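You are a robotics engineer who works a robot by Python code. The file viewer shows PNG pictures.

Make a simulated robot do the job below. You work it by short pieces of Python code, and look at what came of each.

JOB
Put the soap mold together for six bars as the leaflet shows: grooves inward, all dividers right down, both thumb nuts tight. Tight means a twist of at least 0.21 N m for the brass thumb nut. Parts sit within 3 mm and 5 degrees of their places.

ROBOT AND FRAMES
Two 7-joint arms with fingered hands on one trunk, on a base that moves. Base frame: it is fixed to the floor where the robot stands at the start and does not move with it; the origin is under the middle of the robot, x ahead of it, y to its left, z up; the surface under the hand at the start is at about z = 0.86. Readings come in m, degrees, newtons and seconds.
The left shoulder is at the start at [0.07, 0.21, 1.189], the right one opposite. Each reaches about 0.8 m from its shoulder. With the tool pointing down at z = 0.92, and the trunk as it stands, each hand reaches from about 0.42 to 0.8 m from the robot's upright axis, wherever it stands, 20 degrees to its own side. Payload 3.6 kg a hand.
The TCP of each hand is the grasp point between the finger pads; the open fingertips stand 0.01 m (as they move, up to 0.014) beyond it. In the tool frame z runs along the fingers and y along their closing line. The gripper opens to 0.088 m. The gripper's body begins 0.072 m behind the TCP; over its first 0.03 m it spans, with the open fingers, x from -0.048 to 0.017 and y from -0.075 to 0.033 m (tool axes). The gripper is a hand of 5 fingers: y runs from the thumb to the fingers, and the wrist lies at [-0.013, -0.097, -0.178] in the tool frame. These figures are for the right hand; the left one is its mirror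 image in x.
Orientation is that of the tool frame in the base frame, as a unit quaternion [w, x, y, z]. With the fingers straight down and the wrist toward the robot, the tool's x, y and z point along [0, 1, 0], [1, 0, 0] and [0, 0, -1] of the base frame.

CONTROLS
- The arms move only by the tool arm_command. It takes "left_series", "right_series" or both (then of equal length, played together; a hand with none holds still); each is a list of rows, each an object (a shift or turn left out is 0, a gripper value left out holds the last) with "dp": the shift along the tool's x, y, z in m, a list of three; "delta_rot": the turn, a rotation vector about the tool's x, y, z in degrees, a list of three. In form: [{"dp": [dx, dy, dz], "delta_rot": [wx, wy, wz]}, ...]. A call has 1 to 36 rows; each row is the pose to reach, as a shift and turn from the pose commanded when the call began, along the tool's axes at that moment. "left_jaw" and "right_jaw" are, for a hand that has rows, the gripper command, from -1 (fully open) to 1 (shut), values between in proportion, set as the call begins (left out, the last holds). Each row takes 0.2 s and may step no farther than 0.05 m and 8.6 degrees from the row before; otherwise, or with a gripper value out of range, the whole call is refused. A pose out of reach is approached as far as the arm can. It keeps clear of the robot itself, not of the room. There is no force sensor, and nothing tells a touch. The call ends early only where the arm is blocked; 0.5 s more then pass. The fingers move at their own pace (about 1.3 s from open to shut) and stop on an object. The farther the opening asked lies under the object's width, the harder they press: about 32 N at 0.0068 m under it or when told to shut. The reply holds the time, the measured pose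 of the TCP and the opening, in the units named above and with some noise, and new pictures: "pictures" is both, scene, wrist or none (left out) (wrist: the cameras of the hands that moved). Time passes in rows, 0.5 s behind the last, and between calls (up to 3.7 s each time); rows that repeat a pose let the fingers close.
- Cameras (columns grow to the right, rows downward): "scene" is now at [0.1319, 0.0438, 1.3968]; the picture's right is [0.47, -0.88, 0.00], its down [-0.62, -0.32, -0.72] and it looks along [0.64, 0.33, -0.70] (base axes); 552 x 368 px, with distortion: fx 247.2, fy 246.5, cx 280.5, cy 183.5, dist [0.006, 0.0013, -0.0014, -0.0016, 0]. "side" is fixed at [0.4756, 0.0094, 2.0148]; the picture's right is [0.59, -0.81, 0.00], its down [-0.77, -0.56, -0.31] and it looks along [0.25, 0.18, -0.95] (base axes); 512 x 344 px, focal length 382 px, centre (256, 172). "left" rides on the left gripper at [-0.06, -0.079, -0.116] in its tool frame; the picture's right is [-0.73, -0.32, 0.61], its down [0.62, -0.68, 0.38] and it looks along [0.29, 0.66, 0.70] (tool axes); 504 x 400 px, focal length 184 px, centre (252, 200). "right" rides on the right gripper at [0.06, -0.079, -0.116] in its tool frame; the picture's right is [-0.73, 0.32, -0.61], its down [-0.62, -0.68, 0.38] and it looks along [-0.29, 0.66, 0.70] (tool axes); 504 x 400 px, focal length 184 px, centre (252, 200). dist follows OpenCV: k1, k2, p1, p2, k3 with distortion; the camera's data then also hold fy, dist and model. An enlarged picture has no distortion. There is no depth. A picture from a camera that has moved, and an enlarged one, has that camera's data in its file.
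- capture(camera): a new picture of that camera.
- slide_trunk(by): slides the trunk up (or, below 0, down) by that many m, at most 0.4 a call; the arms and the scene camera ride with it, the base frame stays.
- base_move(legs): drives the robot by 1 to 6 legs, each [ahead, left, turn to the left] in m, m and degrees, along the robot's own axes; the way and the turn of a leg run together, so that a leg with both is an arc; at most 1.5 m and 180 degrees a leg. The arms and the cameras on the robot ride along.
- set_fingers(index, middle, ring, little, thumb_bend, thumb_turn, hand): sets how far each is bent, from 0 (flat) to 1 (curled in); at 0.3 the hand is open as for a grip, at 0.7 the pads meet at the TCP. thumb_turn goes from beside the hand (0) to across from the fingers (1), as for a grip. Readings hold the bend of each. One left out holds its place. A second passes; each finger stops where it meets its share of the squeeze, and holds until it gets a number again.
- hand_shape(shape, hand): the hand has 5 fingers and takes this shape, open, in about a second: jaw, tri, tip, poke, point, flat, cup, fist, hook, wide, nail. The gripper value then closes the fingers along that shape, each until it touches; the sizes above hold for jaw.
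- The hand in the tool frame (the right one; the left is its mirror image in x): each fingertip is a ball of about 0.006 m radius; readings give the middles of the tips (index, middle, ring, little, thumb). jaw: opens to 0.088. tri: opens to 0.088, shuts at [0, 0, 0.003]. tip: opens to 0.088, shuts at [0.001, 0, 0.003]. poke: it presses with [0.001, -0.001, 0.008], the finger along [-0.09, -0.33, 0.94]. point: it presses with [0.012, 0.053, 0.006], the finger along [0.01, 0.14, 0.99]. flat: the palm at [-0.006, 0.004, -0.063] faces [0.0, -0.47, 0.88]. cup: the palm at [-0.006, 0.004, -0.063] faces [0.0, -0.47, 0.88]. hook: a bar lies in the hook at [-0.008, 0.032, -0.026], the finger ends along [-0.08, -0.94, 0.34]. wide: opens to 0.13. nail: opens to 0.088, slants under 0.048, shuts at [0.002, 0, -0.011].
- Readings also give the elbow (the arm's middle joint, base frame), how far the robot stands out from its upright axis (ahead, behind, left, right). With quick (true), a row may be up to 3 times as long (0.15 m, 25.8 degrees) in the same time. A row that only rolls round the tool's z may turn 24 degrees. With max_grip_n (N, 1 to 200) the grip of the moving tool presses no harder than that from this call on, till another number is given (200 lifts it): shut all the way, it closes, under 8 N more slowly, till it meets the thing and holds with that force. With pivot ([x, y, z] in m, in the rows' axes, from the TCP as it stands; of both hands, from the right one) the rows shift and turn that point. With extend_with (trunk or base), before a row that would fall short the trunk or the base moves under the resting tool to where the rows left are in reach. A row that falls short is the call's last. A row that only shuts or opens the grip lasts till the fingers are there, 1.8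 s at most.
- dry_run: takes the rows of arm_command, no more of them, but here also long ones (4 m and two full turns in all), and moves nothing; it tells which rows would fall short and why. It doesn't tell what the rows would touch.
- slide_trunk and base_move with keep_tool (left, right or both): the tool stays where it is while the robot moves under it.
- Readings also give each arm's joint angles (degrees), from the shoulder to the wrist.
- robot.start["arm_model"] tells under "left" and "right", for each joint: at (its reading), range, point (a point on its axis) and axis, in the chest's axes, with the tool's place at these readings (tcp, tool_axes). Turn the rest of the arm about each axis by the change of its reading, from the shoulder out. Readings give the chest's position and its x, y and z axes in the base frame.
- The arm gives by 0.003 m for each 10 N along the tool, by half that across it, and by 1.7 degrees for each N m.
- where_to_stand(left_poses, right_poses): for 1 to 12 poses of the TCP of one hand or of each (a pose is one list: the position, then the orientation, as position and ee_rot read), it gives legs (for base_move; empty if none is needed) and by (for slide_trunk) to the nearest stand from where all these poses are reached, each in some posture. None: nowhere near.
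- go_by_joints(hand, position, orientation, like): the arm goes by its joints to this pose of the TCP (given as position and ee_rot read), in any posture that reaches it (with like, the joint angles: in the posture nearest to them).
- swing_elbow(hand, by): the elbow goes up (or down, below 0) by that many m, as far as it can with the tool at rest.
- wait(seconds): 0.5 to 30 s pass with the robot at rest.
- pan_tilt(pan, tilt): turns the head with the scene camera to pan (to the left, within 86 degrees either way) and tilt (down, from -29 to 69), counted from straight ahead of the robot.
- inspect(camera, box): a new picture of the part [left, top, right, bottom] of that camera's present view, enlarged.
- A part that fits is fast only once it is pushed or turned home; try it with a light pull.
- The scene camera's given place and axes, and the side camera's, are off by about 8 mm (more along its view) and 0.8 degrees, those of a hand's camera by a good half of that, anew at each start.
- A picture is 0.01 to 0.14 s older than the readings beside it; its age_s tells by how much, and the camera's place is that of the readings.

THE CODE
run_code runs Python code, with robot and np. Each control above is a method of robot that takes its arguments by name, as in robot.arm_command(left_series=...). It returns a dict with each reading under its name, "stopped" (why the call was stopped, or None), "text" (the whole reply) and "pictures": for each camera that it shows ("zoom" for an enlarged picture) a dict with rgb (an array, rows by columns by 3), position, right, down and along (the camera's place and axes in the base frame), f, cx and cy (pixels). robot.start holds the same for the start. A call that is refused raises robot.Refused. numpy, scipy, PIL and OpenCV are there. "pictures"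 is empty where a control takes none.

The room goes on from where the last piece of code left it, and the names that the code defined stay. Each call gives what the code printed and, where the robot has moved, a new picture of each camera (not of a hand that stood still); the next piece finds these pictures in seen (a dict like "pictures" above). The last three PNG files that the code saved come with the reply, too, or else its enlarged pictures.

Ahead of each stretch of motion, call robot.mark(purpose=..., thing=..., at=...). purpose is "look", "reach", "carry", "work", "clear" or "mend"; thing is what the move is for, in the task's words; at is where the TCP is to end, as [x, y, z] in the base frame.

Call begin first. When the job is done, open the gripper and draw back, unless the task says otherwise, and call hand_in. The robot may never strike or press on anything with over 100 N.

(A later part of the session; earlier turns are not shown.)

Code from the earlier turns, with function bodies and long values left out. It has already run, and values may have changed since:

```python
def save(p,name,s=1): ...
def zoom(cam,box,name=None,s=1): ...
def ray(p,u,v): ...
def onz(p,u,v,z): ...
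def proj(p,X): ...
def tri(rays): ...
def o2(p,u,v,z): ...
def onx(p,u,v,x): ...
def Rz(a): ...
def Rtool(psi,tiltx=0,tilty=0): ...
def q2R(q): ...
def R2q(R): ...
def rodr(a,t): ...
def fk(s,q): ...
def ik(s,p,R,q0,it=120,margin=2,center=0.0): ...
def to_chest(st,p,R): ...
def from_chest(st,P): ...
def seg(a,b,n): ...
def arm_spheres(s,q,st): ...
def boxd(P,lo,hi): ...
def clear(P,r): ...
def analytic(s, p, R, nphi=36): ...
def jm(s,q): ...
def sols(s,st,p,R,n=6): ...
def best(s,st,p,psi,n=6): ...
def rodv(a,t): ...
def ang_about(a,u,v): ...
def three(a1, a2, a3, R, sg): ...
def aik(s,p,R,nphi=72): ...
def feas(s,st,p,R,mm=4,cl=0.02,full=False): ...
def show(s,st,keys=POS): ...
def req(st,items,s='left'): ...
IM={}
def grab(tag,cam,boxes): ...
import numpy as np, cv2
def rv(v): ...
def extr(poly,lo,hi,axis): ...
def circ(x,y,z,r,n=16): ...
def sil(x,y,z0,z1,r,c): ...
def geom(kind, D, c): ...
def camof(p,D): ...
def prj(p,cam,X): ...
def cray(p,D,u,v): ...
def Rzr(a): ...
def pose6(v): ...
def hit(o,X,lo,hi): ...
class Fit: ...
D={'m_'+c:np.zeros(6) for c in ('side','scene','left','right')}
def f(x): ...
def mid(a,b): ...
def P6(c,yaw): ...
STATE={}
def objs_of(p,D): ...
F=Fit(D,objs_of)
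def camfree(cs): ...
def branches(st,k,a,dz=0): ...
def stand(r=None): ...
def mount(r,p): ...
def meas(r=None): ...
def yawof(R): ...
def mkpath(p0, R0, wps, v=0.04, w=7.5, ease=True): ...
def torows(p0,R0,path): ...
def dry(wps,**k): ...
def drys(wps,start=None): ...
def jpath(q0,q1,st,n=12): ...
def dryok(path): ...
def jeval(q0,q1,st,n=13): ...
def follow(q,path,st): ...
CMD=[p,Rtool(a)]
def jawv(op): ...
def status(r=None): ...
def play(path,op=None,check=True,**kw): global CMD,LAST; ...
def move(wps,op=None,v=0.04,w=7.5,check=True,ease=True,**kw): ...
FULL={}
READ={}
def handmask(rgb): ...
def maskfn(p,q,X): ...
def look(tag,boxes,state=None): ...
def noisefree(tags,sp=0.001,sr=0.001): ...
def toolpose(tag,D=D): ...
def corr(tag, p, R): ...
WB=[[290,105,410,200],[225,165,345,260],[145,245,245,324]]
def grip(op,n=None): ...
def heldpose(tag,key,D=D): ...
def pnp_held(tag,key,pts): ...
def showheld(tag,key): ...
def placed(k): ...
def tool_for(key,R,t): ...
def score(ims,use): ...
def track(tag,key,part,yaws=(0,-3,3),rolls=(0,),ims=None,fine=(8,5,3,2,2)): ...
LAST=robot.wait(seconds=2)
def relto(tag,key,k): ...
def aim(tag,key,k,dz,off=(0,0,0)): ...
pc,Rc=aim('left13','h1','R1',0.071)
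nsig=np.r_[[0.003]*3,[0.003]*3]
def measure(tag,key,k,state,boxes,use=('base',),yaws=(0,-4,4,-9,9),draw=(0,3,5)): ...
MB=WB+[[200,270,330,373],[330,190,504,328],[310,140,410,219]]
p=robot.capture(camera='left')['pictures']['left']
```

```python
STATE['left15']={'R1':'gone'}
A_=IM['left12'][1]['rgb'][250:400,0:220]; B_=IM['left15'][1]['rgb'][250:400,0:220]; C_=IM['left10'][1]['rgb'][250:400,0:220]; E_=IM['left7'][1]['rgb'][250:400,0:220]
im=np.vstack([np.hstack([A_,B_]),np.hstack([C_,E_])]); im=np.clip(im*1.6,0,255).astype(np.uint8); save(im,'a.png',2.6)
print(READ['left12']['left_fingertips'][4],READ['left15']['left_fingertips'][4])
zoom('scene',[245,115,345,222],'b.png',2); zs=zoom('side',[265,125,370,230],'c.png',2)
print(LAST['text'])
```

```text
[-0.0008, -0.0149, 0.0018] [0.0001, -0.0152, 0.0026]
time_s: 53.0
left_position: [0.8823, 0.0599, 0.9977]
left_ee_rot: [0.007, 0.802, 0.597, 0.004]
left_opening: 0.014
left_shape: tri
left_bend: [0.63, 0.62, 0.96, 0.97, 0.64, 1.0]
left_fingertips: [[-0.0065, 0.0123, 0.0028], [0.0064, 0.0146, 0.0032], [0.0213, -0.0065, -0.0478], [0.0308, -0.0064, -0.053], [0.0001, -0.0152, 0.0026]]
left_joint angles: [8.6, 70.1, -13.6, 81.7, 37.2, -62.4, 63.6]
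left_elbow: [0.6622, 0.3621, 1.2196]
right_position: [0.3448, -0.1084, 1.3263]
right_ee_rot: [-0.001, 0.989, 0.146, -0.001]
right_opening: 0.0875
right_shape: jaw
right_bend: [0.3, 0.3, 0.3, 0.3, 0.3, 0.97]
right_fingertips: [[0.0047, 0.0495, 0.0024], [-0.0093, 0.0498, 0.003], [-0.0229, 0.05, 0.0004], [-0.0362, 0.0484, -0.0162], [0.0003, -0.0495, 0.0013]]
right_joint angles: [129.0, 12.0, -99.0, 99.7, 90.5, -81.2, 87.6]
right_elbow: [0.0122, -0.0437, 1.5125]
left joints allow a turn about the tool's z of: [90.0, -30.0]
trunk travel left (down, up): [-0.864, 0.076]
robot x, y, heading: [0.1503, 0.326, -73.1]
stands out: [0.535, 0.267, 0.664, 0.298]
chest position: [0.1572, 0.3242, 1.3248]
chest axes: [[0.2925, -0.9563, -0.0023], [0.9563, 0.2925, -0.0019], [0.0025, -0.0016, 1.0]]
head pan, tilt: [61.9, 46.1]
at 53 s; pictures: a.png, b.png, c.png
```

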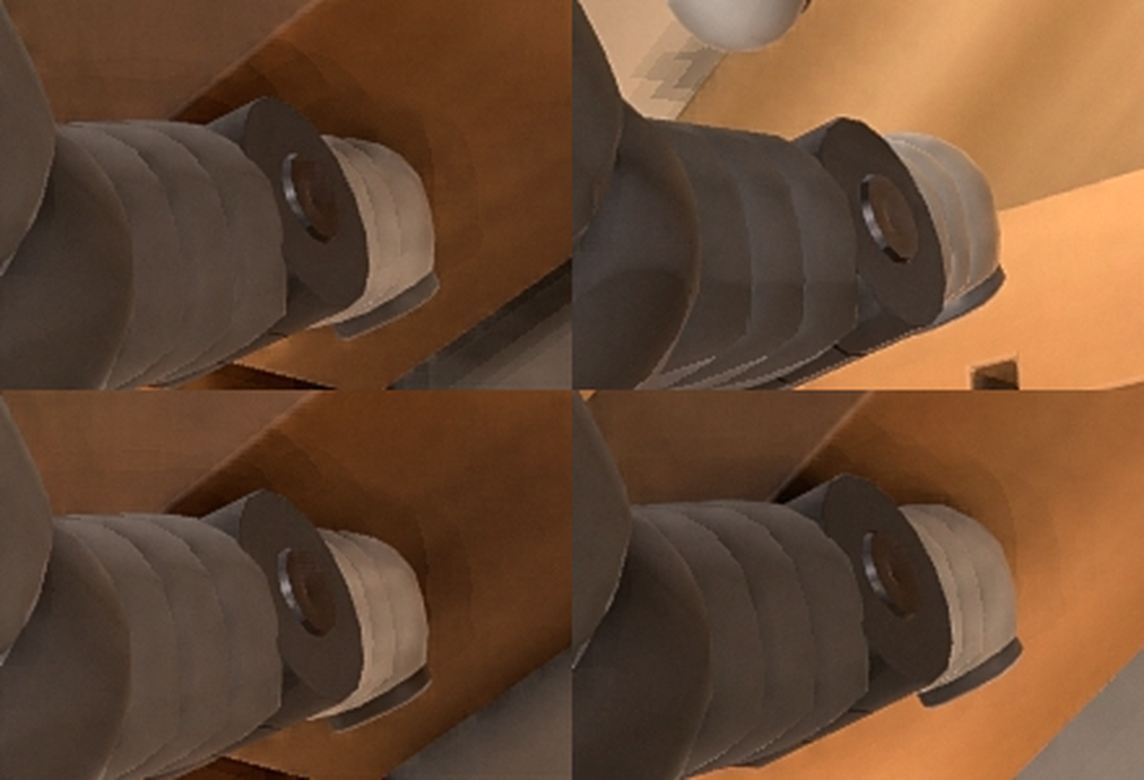

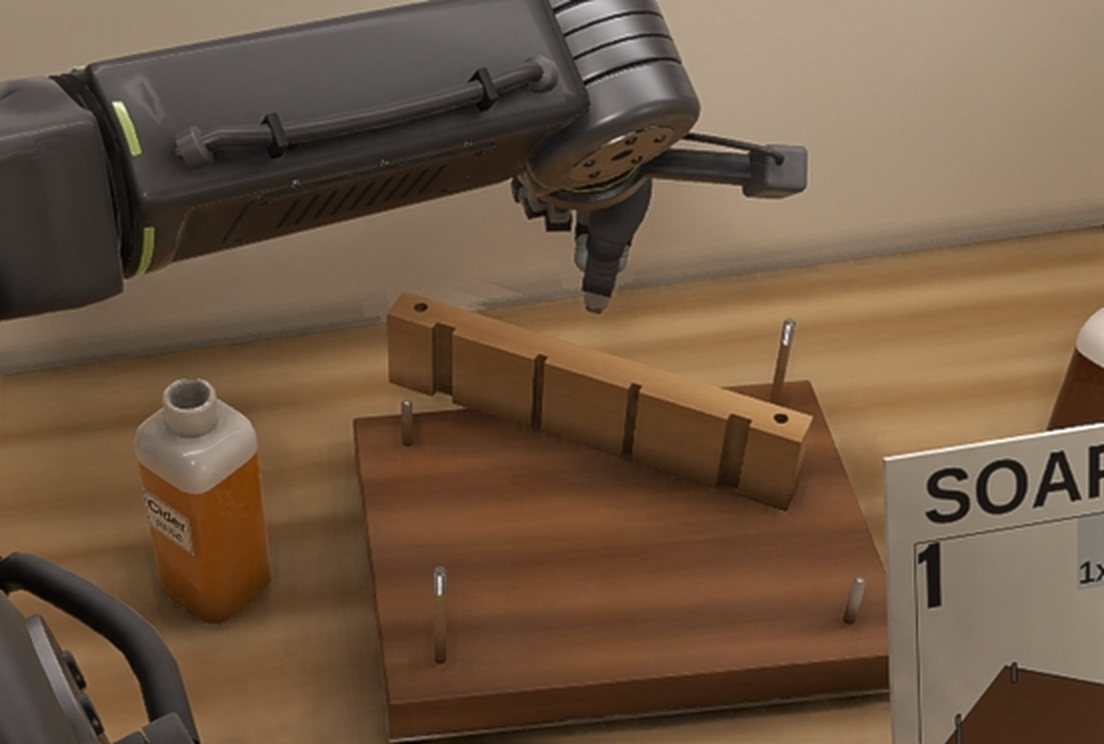

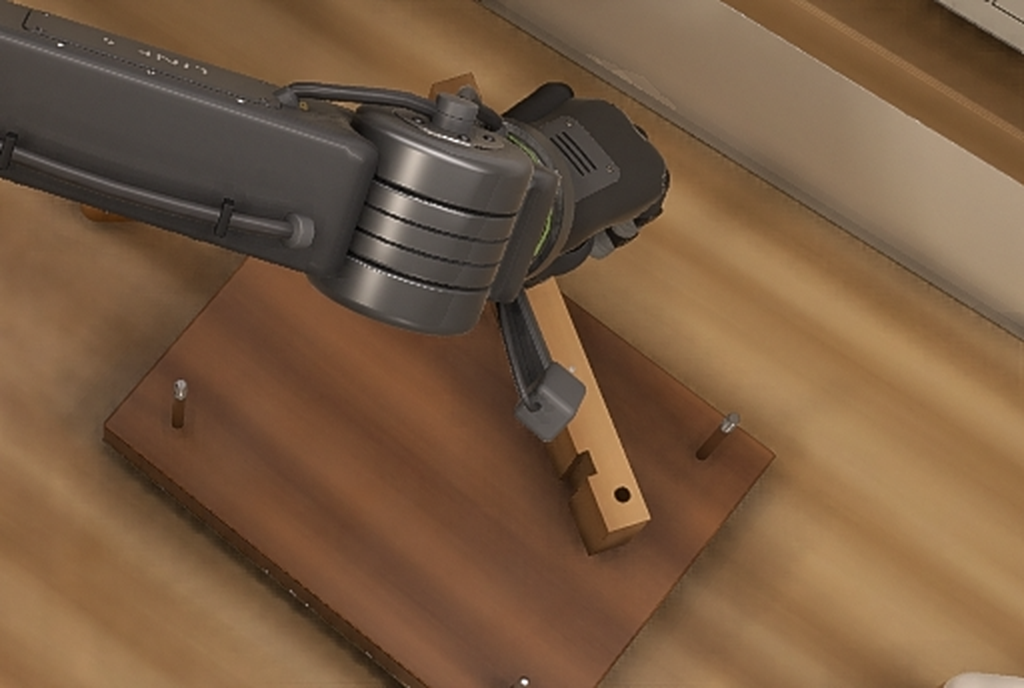

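```python
for t_ in ('left6','left7','left12','left13','left14','left15'): print(t_,FULL[t_]['age_s'],[p['age_s'] for p in IM[t_]])
fp=FULL['left14']; D['h1']=np.array([0,-0.002,0.033,0,0,-0.24])
pnp_held('left14','h1',[(fp,(-0.098,-0.002,0.05),748,306),(fp,(0.098,-0.002,0.05),328,520),(fp,(-0.112,0.01,0.05),837,309),(fp,(-0.112,0.01,0),839,399),(fp,(0.112,0.01,0.05),311,550),(fp,(-0.112,-0.01,0.05),790,261)])
track('left14','h1','R1',yaws=(0,)); relto('left14','h1','R1')
print(READ['left14']['text'][:420]); print(READ['left13']['text'][:420]);print(READ['left7']['text'][:420])
# wall on the plate
D['in_R1_goal']=D['in_R1'].copy()
zs['cam']='side'; zs['tag']='side2'; STATE['side2']={'R1':'mold'}; STATE['left15']={'R1':'mold'}
def conz(p,u,v,z):
    o,d=cray(p,D,u,v); return o+d*(z-o[2])/d[2]
fp=FULL['left15']; hR=conz(fp,395,214,0.942); hS=conz(zs,623/2,494/2,0.942); cS=conz(zs,472/2,73/2,0.942); cS2=conz(zs,651/2,519/2,0.942); print(hR,hS,cS,cS2)
Rb,tb=pose6(D['base']); d_=cS-cS2; yaw=np.arctan2(d_[1],d_[0]); c=hS+Rzr(yaw)@np.array([0.098,0.002,0]); cl=Rb.T@(c-tb)
D['in_R1']=np.array([cl[0],cl[1],0,yaw-D['base'][3],0,0])
b15=grab('left15','left',[[340,180,440,259],[205,230,335,333]])
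F.run(b15+[zs],{'in_R1':(None,[.01,.01,0,.05,0,0])},use=['R1'],rads=(10,6,4,2,2)); R,t=placed('R1'); print(t,np.degrees(np.arctan2(R[1,0],R[0,0])),D['in_R1'])
F.draw(b15[0],'a.png');F.draw(zs,'b.png');
```

```text
left6 0.026 [0.026, 0.026, 0.026, 0.026, 0.026]
left7 0.029 [0.029, 0.029, 0.029, 0.029, 0.029]
left12 0.039 [0.039, 0.039, 0.039, 0.039]
left13 0.021 [0.021, 0.021, 0.021, 0.021, 0.021, 0.021]
left14 0.024 [0.024, 0.024, 0.024, 0.024, 0.024, 0.024]
left15 0.045 [0.045, 0.045, 0.045, 0.045, 0.045, 0.045]
pnp rms 0.524695023323493
[('left14', 228, 0.28), ('left14', 331, 0.32), ('left14', 235, 0.4), ('left14', 36, 0.2), ('left14', 135, 0.28), ('left14', 385, 0.29)]
h1 in tool mm [ 0.84 -4.46 32.94] deg [  2.88   0.12 -14.32] | world [0.8788 0.0609 0.9642] yaw 59.03 up [ 0.0288 -0.0161  0.9995]
part vs place mm [ 3.22  2.85 72.2 ] deg [  1.87  -0.4  -27.41] | ends [array([14.22, 47.96, 72.3 ]), array([ -7.78, -42.27,  72.11])]
time_s: 51.3
left_position: [0.8822, 0.0601, 0.998]
left_ee_rot: [0.006, 0.802, 0.597, 0.005]
left_opening: 0.0078
left_shape: tri
left_bend: [0.68, 0.65, 1.0, 1.0, 0.61, 1.0]
left_fingertips: [[-0.0114, 0.0071, 0.0018], [0.0063, 0.01, 0.0031], [0.0212, -0.0039, -0.0545], [0.0307, -0.0048, -0.0592], [0.0049, -0.0146, 0.0014]]
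left_joint angles: [8.4, 70.3, -13.6, 81.9, 37.3, -62.4, 63.8]
left_elbow: [0.6617, 0.3603, 
time_s: 49.9
left_position: [0.8832, 0.0594, 0.9999]
left_ee_rot: [-0.006, 0.726, 0.688, 0.008]
left_opening: 0.0089
left_shape: tri
left_bend: [0.65, 0.68, 1.0, 1.0, 0.61, 0.99]
left_fingertips: [[-0.0064, 0.0106, 0.0037], [0.0064, 0.0099, 0.0029], [0.0212, -0.0039, -0.0545], [0.0307, -0.0048, -0.0592], [-0.0032, -0.0146, 0.002]]
left_joint angles: [16.5, 65.5, -16.1, 79.3, 31.0, -74.8, 72.1]
left_elbow: [0.6579, 0.
time_s: 26.6
left_position: [0.834, 0.6722, 0.9677]
left_ee_rot: [0.0, 0.695, 0.719, -0.003]
left_opening: 0.0107
left_shape: jaw
left_bend: [0.64, 0.66, 0.68, 0.71, 0.61, 1.0]
left_fingertips: [[-0.0022, 0.0122, 0.003], [0.0086, 0.0105, 0.0031], [0.0234, 0.0085, -0.0001], [0.0339, 0.0069, -0.0105], [-0.0025, -0.0153, 0.0027]]
left_joint angles: [-49.9, 25.7, 93.4, 62.5, 61.8, -56.4, -22.2]
left_elbow: [0.4704, 0.558
[ 0.8241 -0.0207  0.942 ] [ 0.8242 -0.0205  0.942 ] [0.9525 0.145  0.942 ] [ 0.822  -0.0365  0.942 ]
[('left15', 325, 0.41), ('left15', 367, 0.25), ('side2', 176, 0.51)]
[0.8795 0.0607 0.892 ] 54.30691191873371 [ 0.0031 -0.0677  0.     -0.5609  0.      0.    ]
at 53 s; pictures: a.png, b.png
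```

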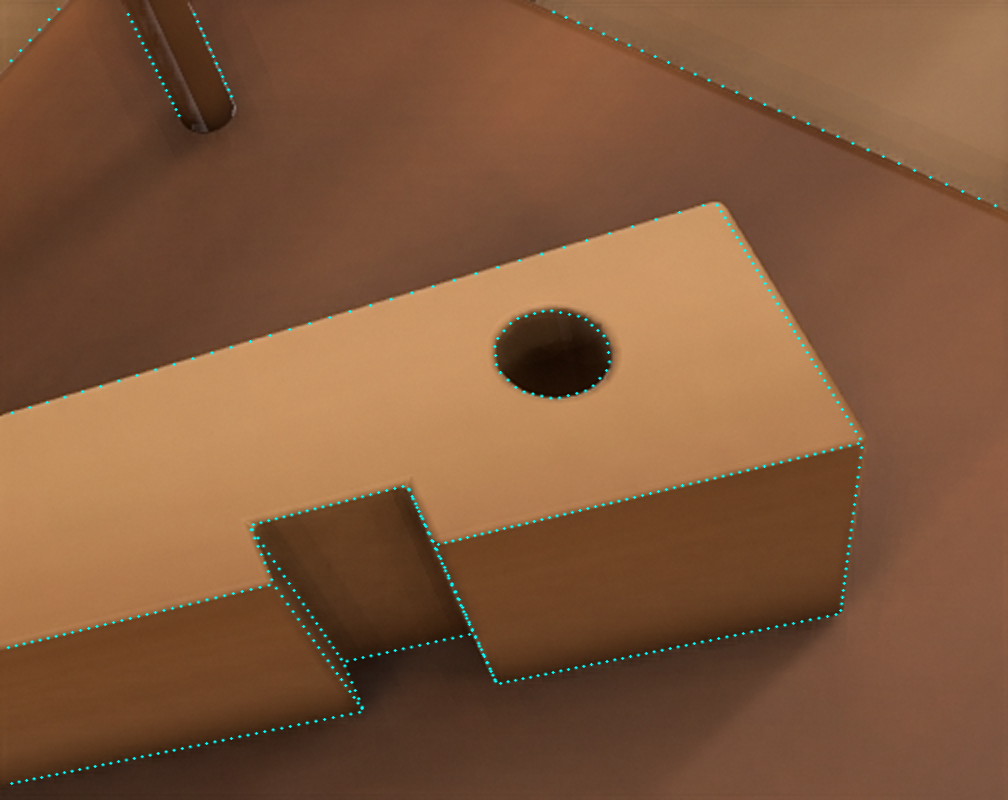

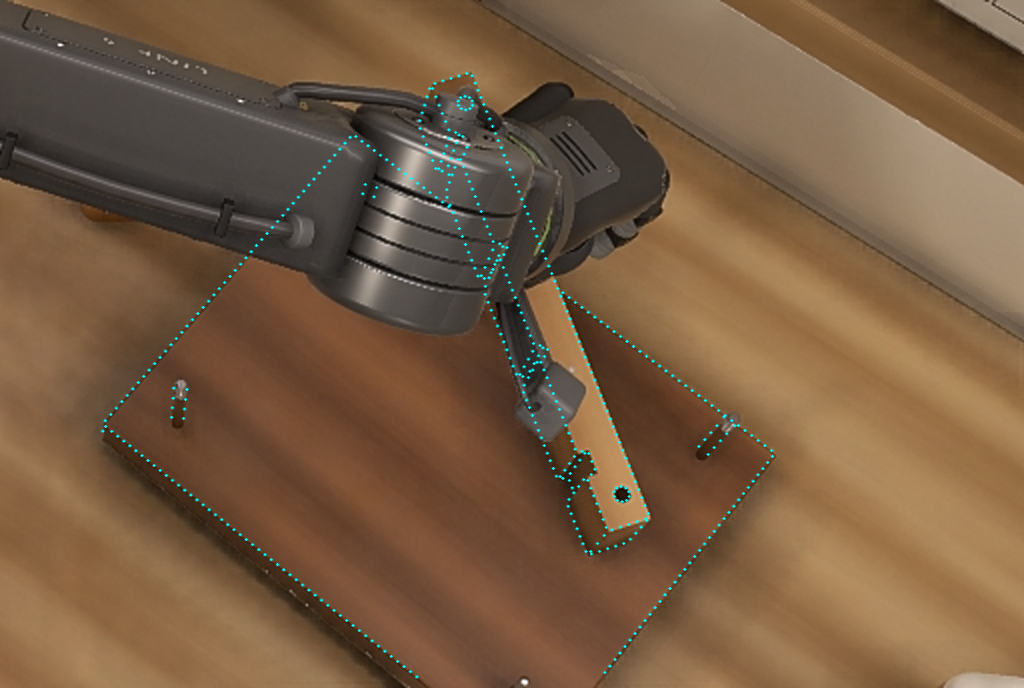

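```python
R,t=placed('R1'); yw=np.degrees(np.arctan2(R[1,0],R[0,0]))-90
g=t+[0,0,0.032]
robot.mark(purpose='mend',thing='far long wall',at=list(map(float,g)))
pc,Rc=corr('left15',g,Rtool(yw)); print(pc,yw)
move([((pc[0],pc[1],0.975),Rc),((pc[0],pc[1],0.955),Rc),(pc,Rc)],op=0.042,v=0.015,w=6)
print(LAST['left_fingertips'],LAST['left_bend'])
grip(0.017); print(LAST['left_fingertips'],LAST['left_bend'])
D['in_R1_drop']=D['in_R1'].copy(); D['in_R1']=D['in_R1_goal'].copy()
D['h1']=np.array([0,0,0.032,0,0,0.])
a=measure('left16','h1','R1',{},MB,yaws=(0,-4,4,-8,8),draw=(0,1))
```

```text
[0.8792 0.0615 0.9242] -35.69308808126629
t 55.1 stopped: None | tcp [0.8774 0.0619 0.9268] yaw -35.49 | err mm [-1.8  0.4  2.6] deg [-0.26  0.04  0.31] | open 0.0406 | q [5.4, 66.1, -16.4, 72.0, 45.7, -41.8, 40.5] chest [0.1572, 0.3242, 1.3248]
[[-0.0068, 0.0265, 0.0029], [0.0076, 0.0269, 0.0039], [0.0209, -0.006, -0.047], [0.0313, -0.0067, -0.0521], [0.0009, -0.0283, 0.003]] [0.51, 0.5, 0.95, 0.96, 0.52, 1.0]
t 56.6 stopped: None | tcp [0.8774 0.0619 0.9267] yaw -35.49 | err mm [-1.8  0.4  2.5] deg [-0.26  0.04  0.31] | open 0.0161 | q [5.4, 66.0, -16.4, 72.0, 45.6, -41.8, 40.5] chest [0.1572, 0.3242, 1.3248]
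[[-0.0075, 0.0137, 0.0025], [0.0082, 0.0136, 0.003], [0.0207, -0.006, -0.0509], [0.0298, -0.0068, -0.0551], [-0.0006, -0.0138, 0.0022]] [0.63, 0.63, 0.98, 0.99, 0.61, 1.0]
[('left16', 313, 0.2), ('left16', 259, 0.31), ('left16', 348, 0.46), ('left16', 53, 0.25), ('left16', 4, 0.57), ('left16', 213, 0.22)]
h1 in tool mm [ 0.73  0.59 32.51] deg [-0.01 -0.31  0.34] | world [0.8789 0.0607 0.8916] yaw 54.76 up [-0.0024  0.0023  1.    ]
[('left16', 121, 0.33), ('left16', 6, 0.22), ('left16', 27, 0.17), ('left16', 82, 0.14), ('left16', 0, 0), ('left16', 4, 0.97)]
view [-0.787  -0.004  -0.9064] [ 0.0123 -0.1322  0.008 ]
part vs place mm [3.59 2.57 0.93] deg [ -0.29   0.02 -31.65] | ends [array([18.17, 53.99,  0.83]), array([-10.98, -48.86,   1.04])]
at 57 s; pictures: scene, left, side, a.png, b.png
```

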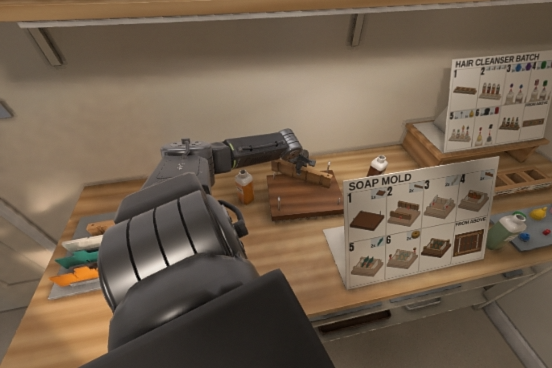

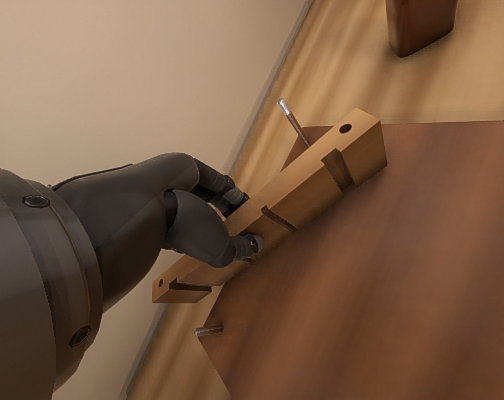

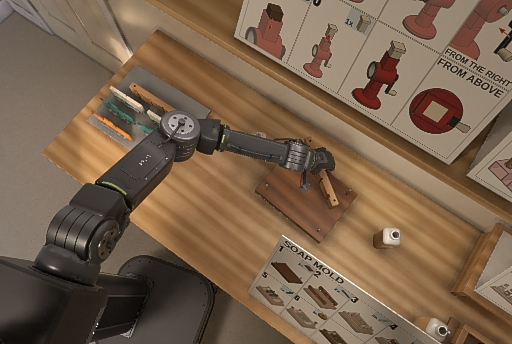

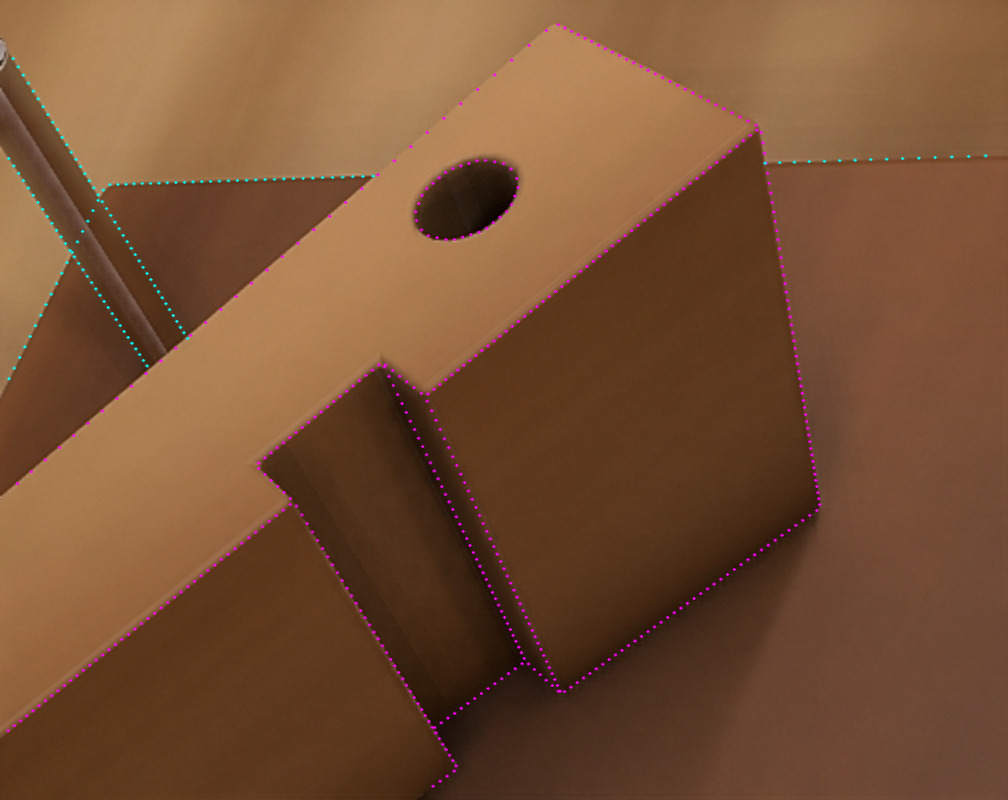

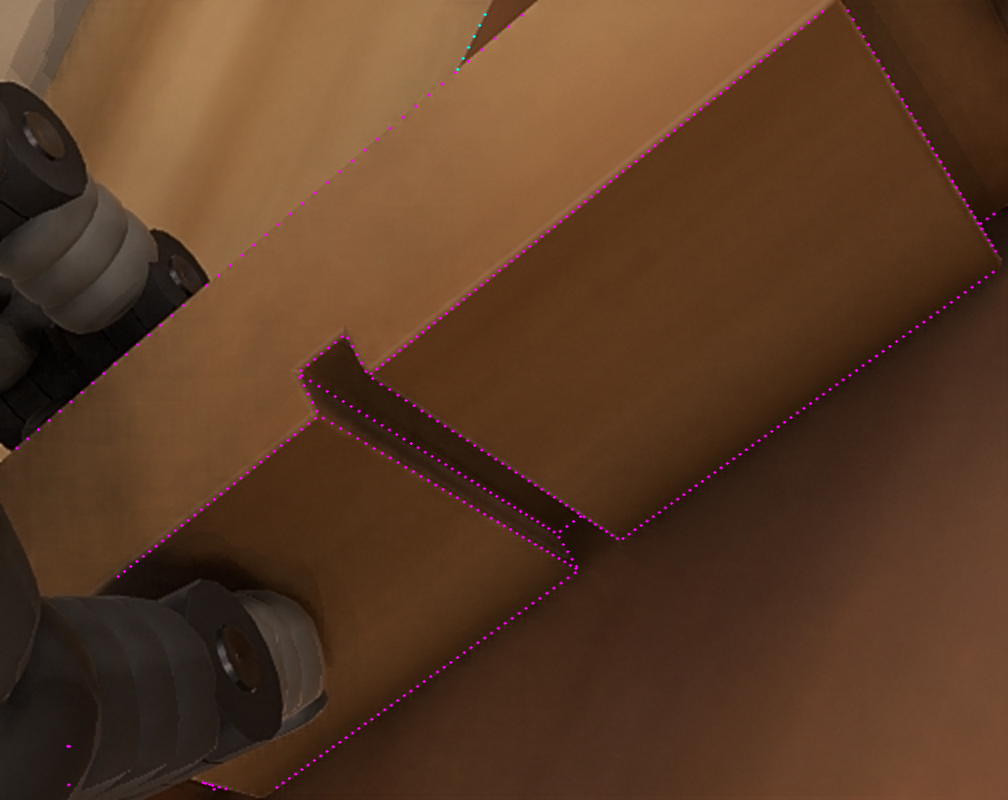

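```python
move([(CMD[0]+[0,0,0.004],CMD[1]),(CMD[0]+[0,0,0.005],Rz(14)@CMD[1])],w=5); print(LAST['left_fingertips'],LAST['left_bend'])
a=measure('left17','h1','R1',{},MB,yaws=(0,-4,4,-8,8,-13,13),draw=(0,1))
```

```text
t 58.0 stopped: None | tcp [0.8788 0.0603 0.9287] yaw -21.76 | err mm [-0.4 -1.2 -0.5] deg [-0.23 -0.22  0.04] | open 0.0169 | q [7.6, 63.7, -16.2, 73.8, 34.4, -51.5, 58.3] chest [0.1571, 0.3236, 1.3288]
[[-0.0074, 0.0132, 0.003], [0.0069, 0.015, 0.0048], [0.0211, -0.0053, -0.0507], [0.031, -0.0064, -0.0564], [-0.001, -0.0142, 0.0008]] [0.63, 0.62, 0.99, 1.0, 0.62, 1.0]
[('left17', 345, 0.35), ('left17', 316, 0.25), ('left17', 336, 0.24), ('left17', 69, 0.2), ('left17', 50, 0.46), ('left17', 360, 0.41)]
h1 in tool mm [ 0.62 -0.28 37.03] deg [ 0.24 -0.33 -5.37] | world [0.8803 0.0614 0.8923] yaw 62.82 up [-0.0012  0.002   1.    ]
[('left17', 125, 0.26), ('left17', 5, 0.12), ('left17', 66, 0.22), ('left17', 66, 0.11), ('left17', 0, 0), ('left17', 30, 0.2)]
view [ 0.442   0.6216 -1.0655] [ 0.0038 -0.2077  0.0135]
part vs place mm [4.34 2.24 0.86] deg [ -0.24  -0.04 -23.55] | ends [array([12.5 , 41.39,  0.71]), array([ -3.82, -36.92,   1.02])]
at 58 s; pictures: scene, left, side, a.png, b.png
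```

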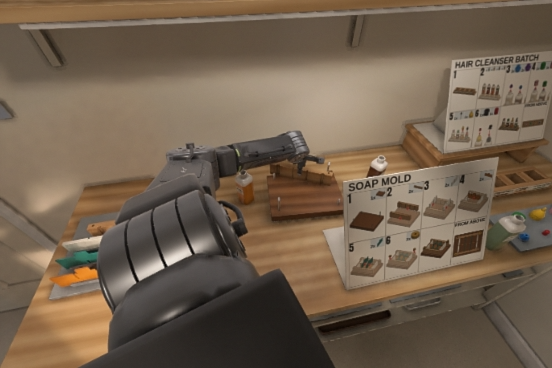

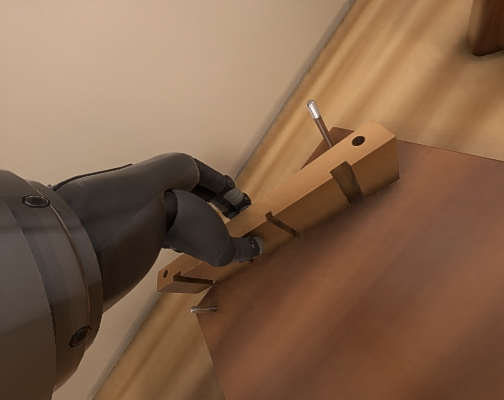

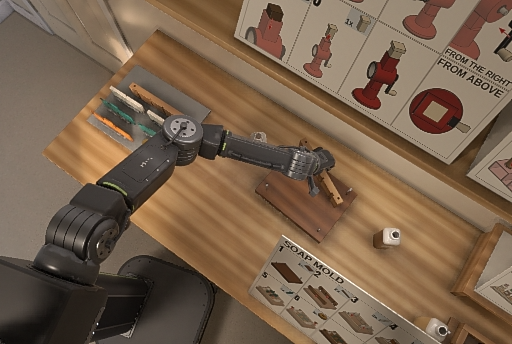

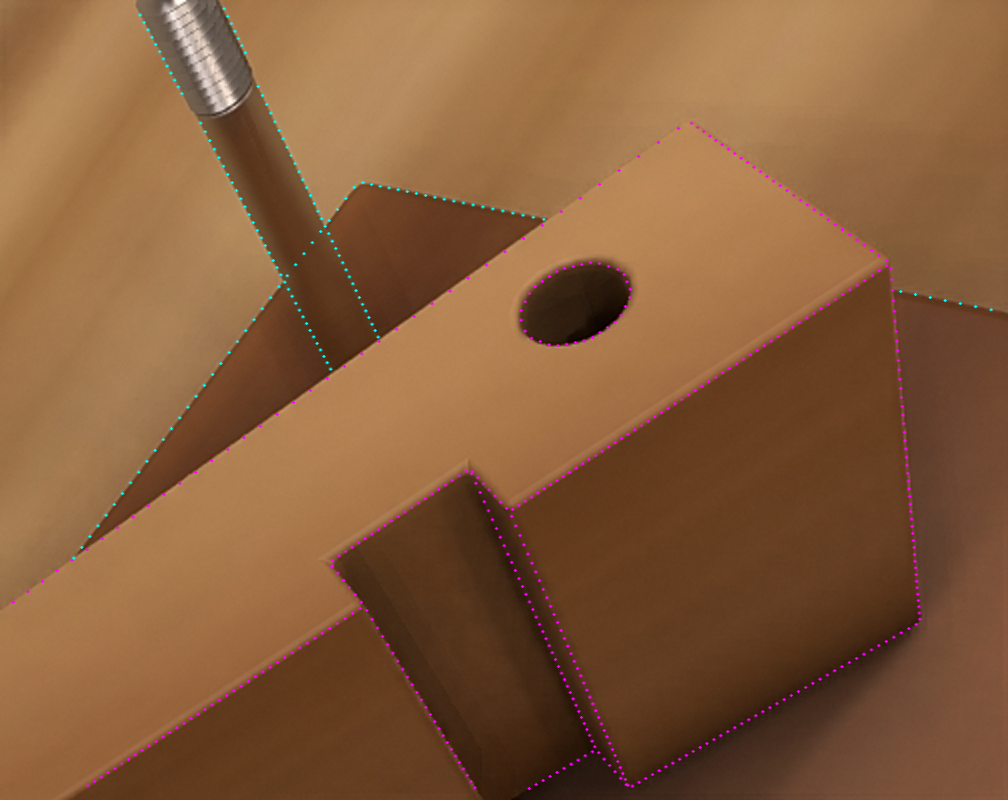

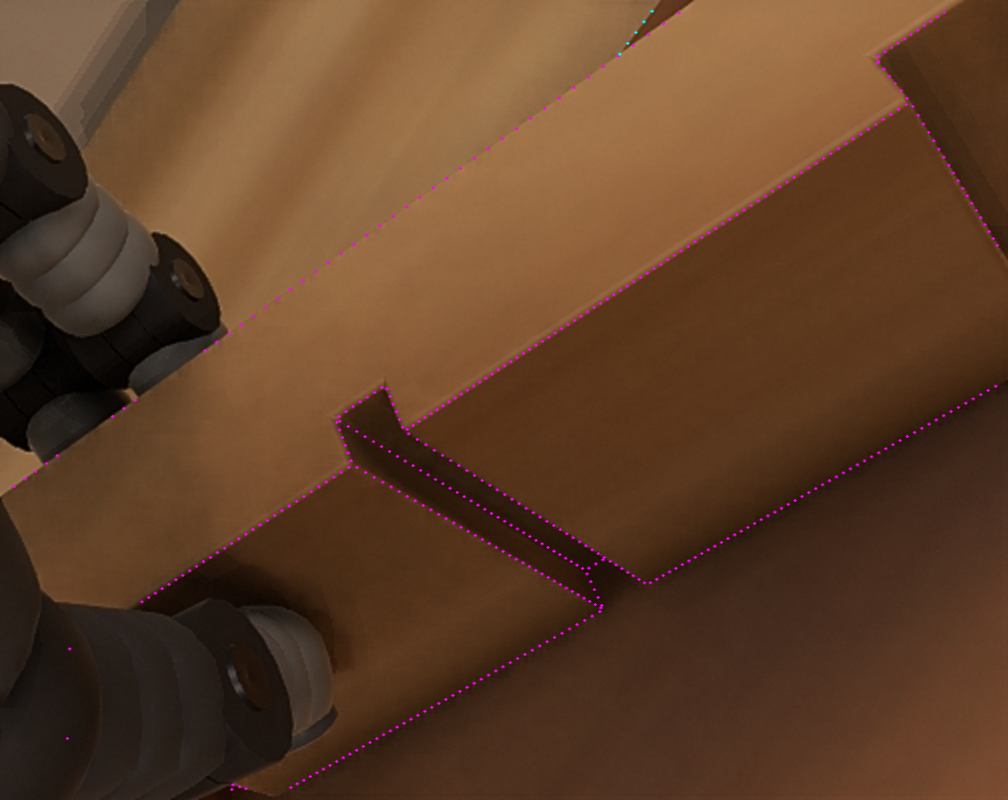

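```python
grip(0.0128); print(LAST['left_fingertips'],LAST['left_bend'])
move([(CMD[0]+[0,0,0.005],CMD[1]),(CMD[0]+[0,0,0.006],Rz(6)@CMD[1])],w=4); print(LAST['left_fingertips'],LAST['left_bend'])
D['h1'][5]=0
a=measure('left18','h1','R1',{},MB,yaws=(0,-4,4,-8,8,-13,13),draw=(0,1))
```

```text
t 59.1 stopped: None | tcp [0.8787 0.0604 0.9286] yaw -21.76 | err mm [-0.5 -1.1 -0.6] deg [-0.23 -0.22  0.04] | open 0.0144 | q [7.6, 63.7, -16.2, 73.8, 34.4, -51.5, 58.2] chest [0.1571, 0.3237, 1.3288]
[[-0.0064, 0.0121, 0.0028], [0.0069, 0.013, 0.0028], [0.0211, -0.004, -0.0549], [0.0315, -0.0048, -0.059], [0.0002, -0.0141, 0.0016]] [0.64, 0.63, 1.0, 1.0, 0.62, 1.0]
t 60.1 stopped: None | tcp [0.8792 0.0614 0.9352] yaw -15.78 | err mm [ 0.  -0.1  0. ] deg [-0.11  0.    0.02] | open 0.0158 | q [9.4, 62.5, -15.9, 74.1, 31.4, -57.0, 63.4] chest [0.1573, 0.3235, 1.3288]
[[-0.0076, 0.0131, 0.0026], [0.0066, 0.0134, 0.003], [0.0211, -0.004, -0.0549], [0.0315, -0.0048, -0.059], [0.0009, -0.015, 0.0017]] [0.64, 0.63, 1.0, 1.0, 0.62, 1.0]
[('left18', 351, 0.24), ('left18', 334, 0.13), ('left18', 336, 0.28), ('left18', 74, 0.12), ('left18', 37, 0.21), ('left18', 338, 0.26)]
h1 in tool mm [ 0.6  -0.4  37.18] deg [ 0.46 -0.76 -2.55] | world [0.8784 0.061  0.8975] yaw 71.58 up [ 0.0018 -0.0109  0.9999]
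[('left18', 54, 0.1), ('left18', 0, 0), ('left18', 41, 0.27), ('left18', 49, 0.08), ('left18', 0, 0), ('left18', 12, 0.05)]
view [-1.2097 -0.0662  1.2543] [ 0.0039 -0.0005 -0.0696]
part vs place mm [4.1  1.79 5.44] deg [  0.2   -0.55 -14.81] | ends [array([ 7.36, 26.85,  4.56]), array([  0.84, -23.27,   6.32])]
at 60 s; pictures: scene, left, side, a.png, b.png
```

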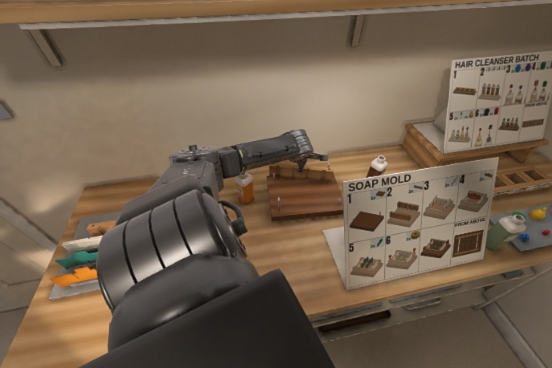

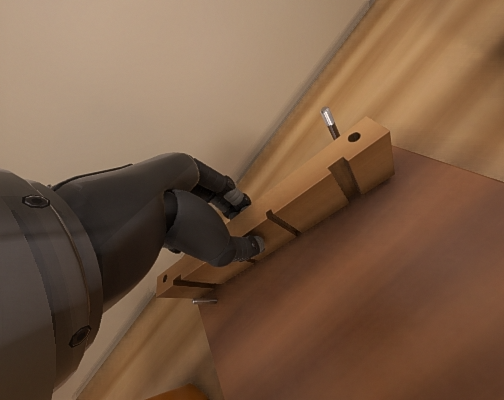

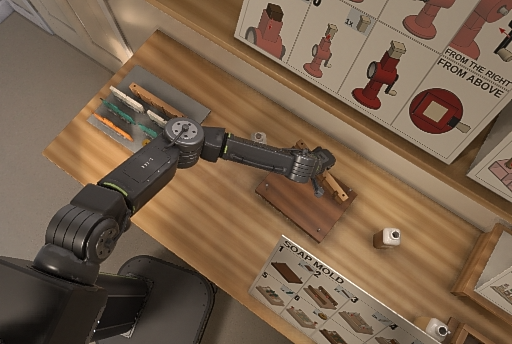

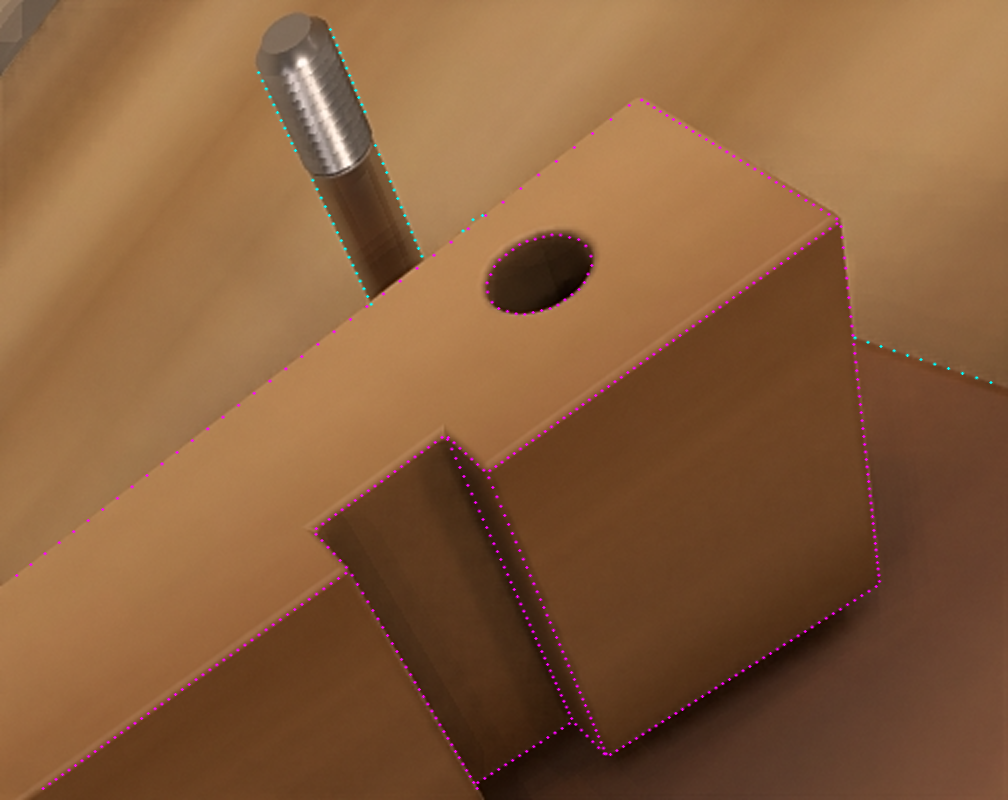

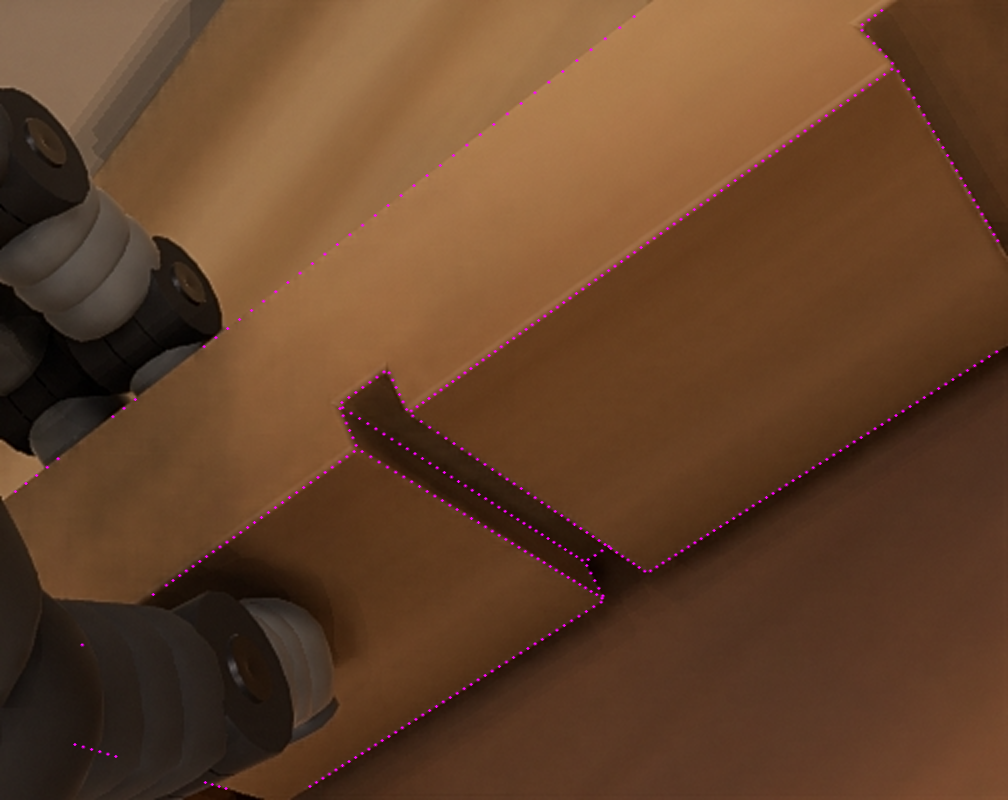

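```python
pc,Rc=aim('left18','h1','R1',0.073)
robot.mark(purpose='carry',thing='far long wall',at=list(map(float,pc-[0,0,0.073])))
pu=CMD[0]+[0,0,0.068]
play(mkpath(*CMD,[(pu,CMD[1])],v=0.02)+mkpath(pu,CMD[1],[(pc,Rc)],w=3.5)); print(LAST['left_fingertips'],LAST['left_bend'])
a=measure('left19','h1','R1',{},MB,yaws=(0,-4,4,-8,8,-13,13),draw=(0,3,5))
```

```text
t 63.0 stopped: None | tcp [0.8802 0.058  1.0028] yaw -1.05 | err mm [-0.5  0.4  0.1] deg [ 0.09  0.24 -0.07] | open 0.0145 | q [14.7, 64.4, -13.5, 80.4, 29.7, -75.6, 74.2] chest [0.1573, 0.3235, 1.3288]
[[-0.0082, 0.0135, 0.003], [0.0084, 0.0137, 0.0032], [0.0211, -0.004, -0.0549], [0.0315, -0.0048, -0.059], [0.0004, -0.0136, 0.0018]] [0.63, 0.63, 1.0, 1.0, 0.63, 1.0]
[('left19', 345, 0.23), ('left19', 334, 0.21), ('left19', 355, 0.34), ('left19', 70, 0.17), ('left19', 38, 0.14), ('left19', 329, 0.31)]
h1 in tool mm [ 1.35 -0.37 37.34] deg [ 0.77 -1.87 -2.07] | world [0.8803 0.0588 0.9647] yaw 86.86 up [ 0.0084 -0.0219  0.9997]
[('left19', 41, 0.1), ('left19', 5, 0.59), ('left19', 44, 0.08), ('left19', 83, 0.16), ('left19', 94, 0.18), ('left19', 59, 0.56)]
view [ 0.405  -0.0294  0.9944] [ 0.0242 -0.1584  0.0522]
part vs place mm [ 1.62  0.41 72.08] deg [ 0.46 -1.36  0.43] | ends [array([ 1.65, -0.32, 69.76]), array([ 1.59,  1.14, 74.41])]
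at 63 s; pictures: scene, left, side, a.png, b.png, c.png
```

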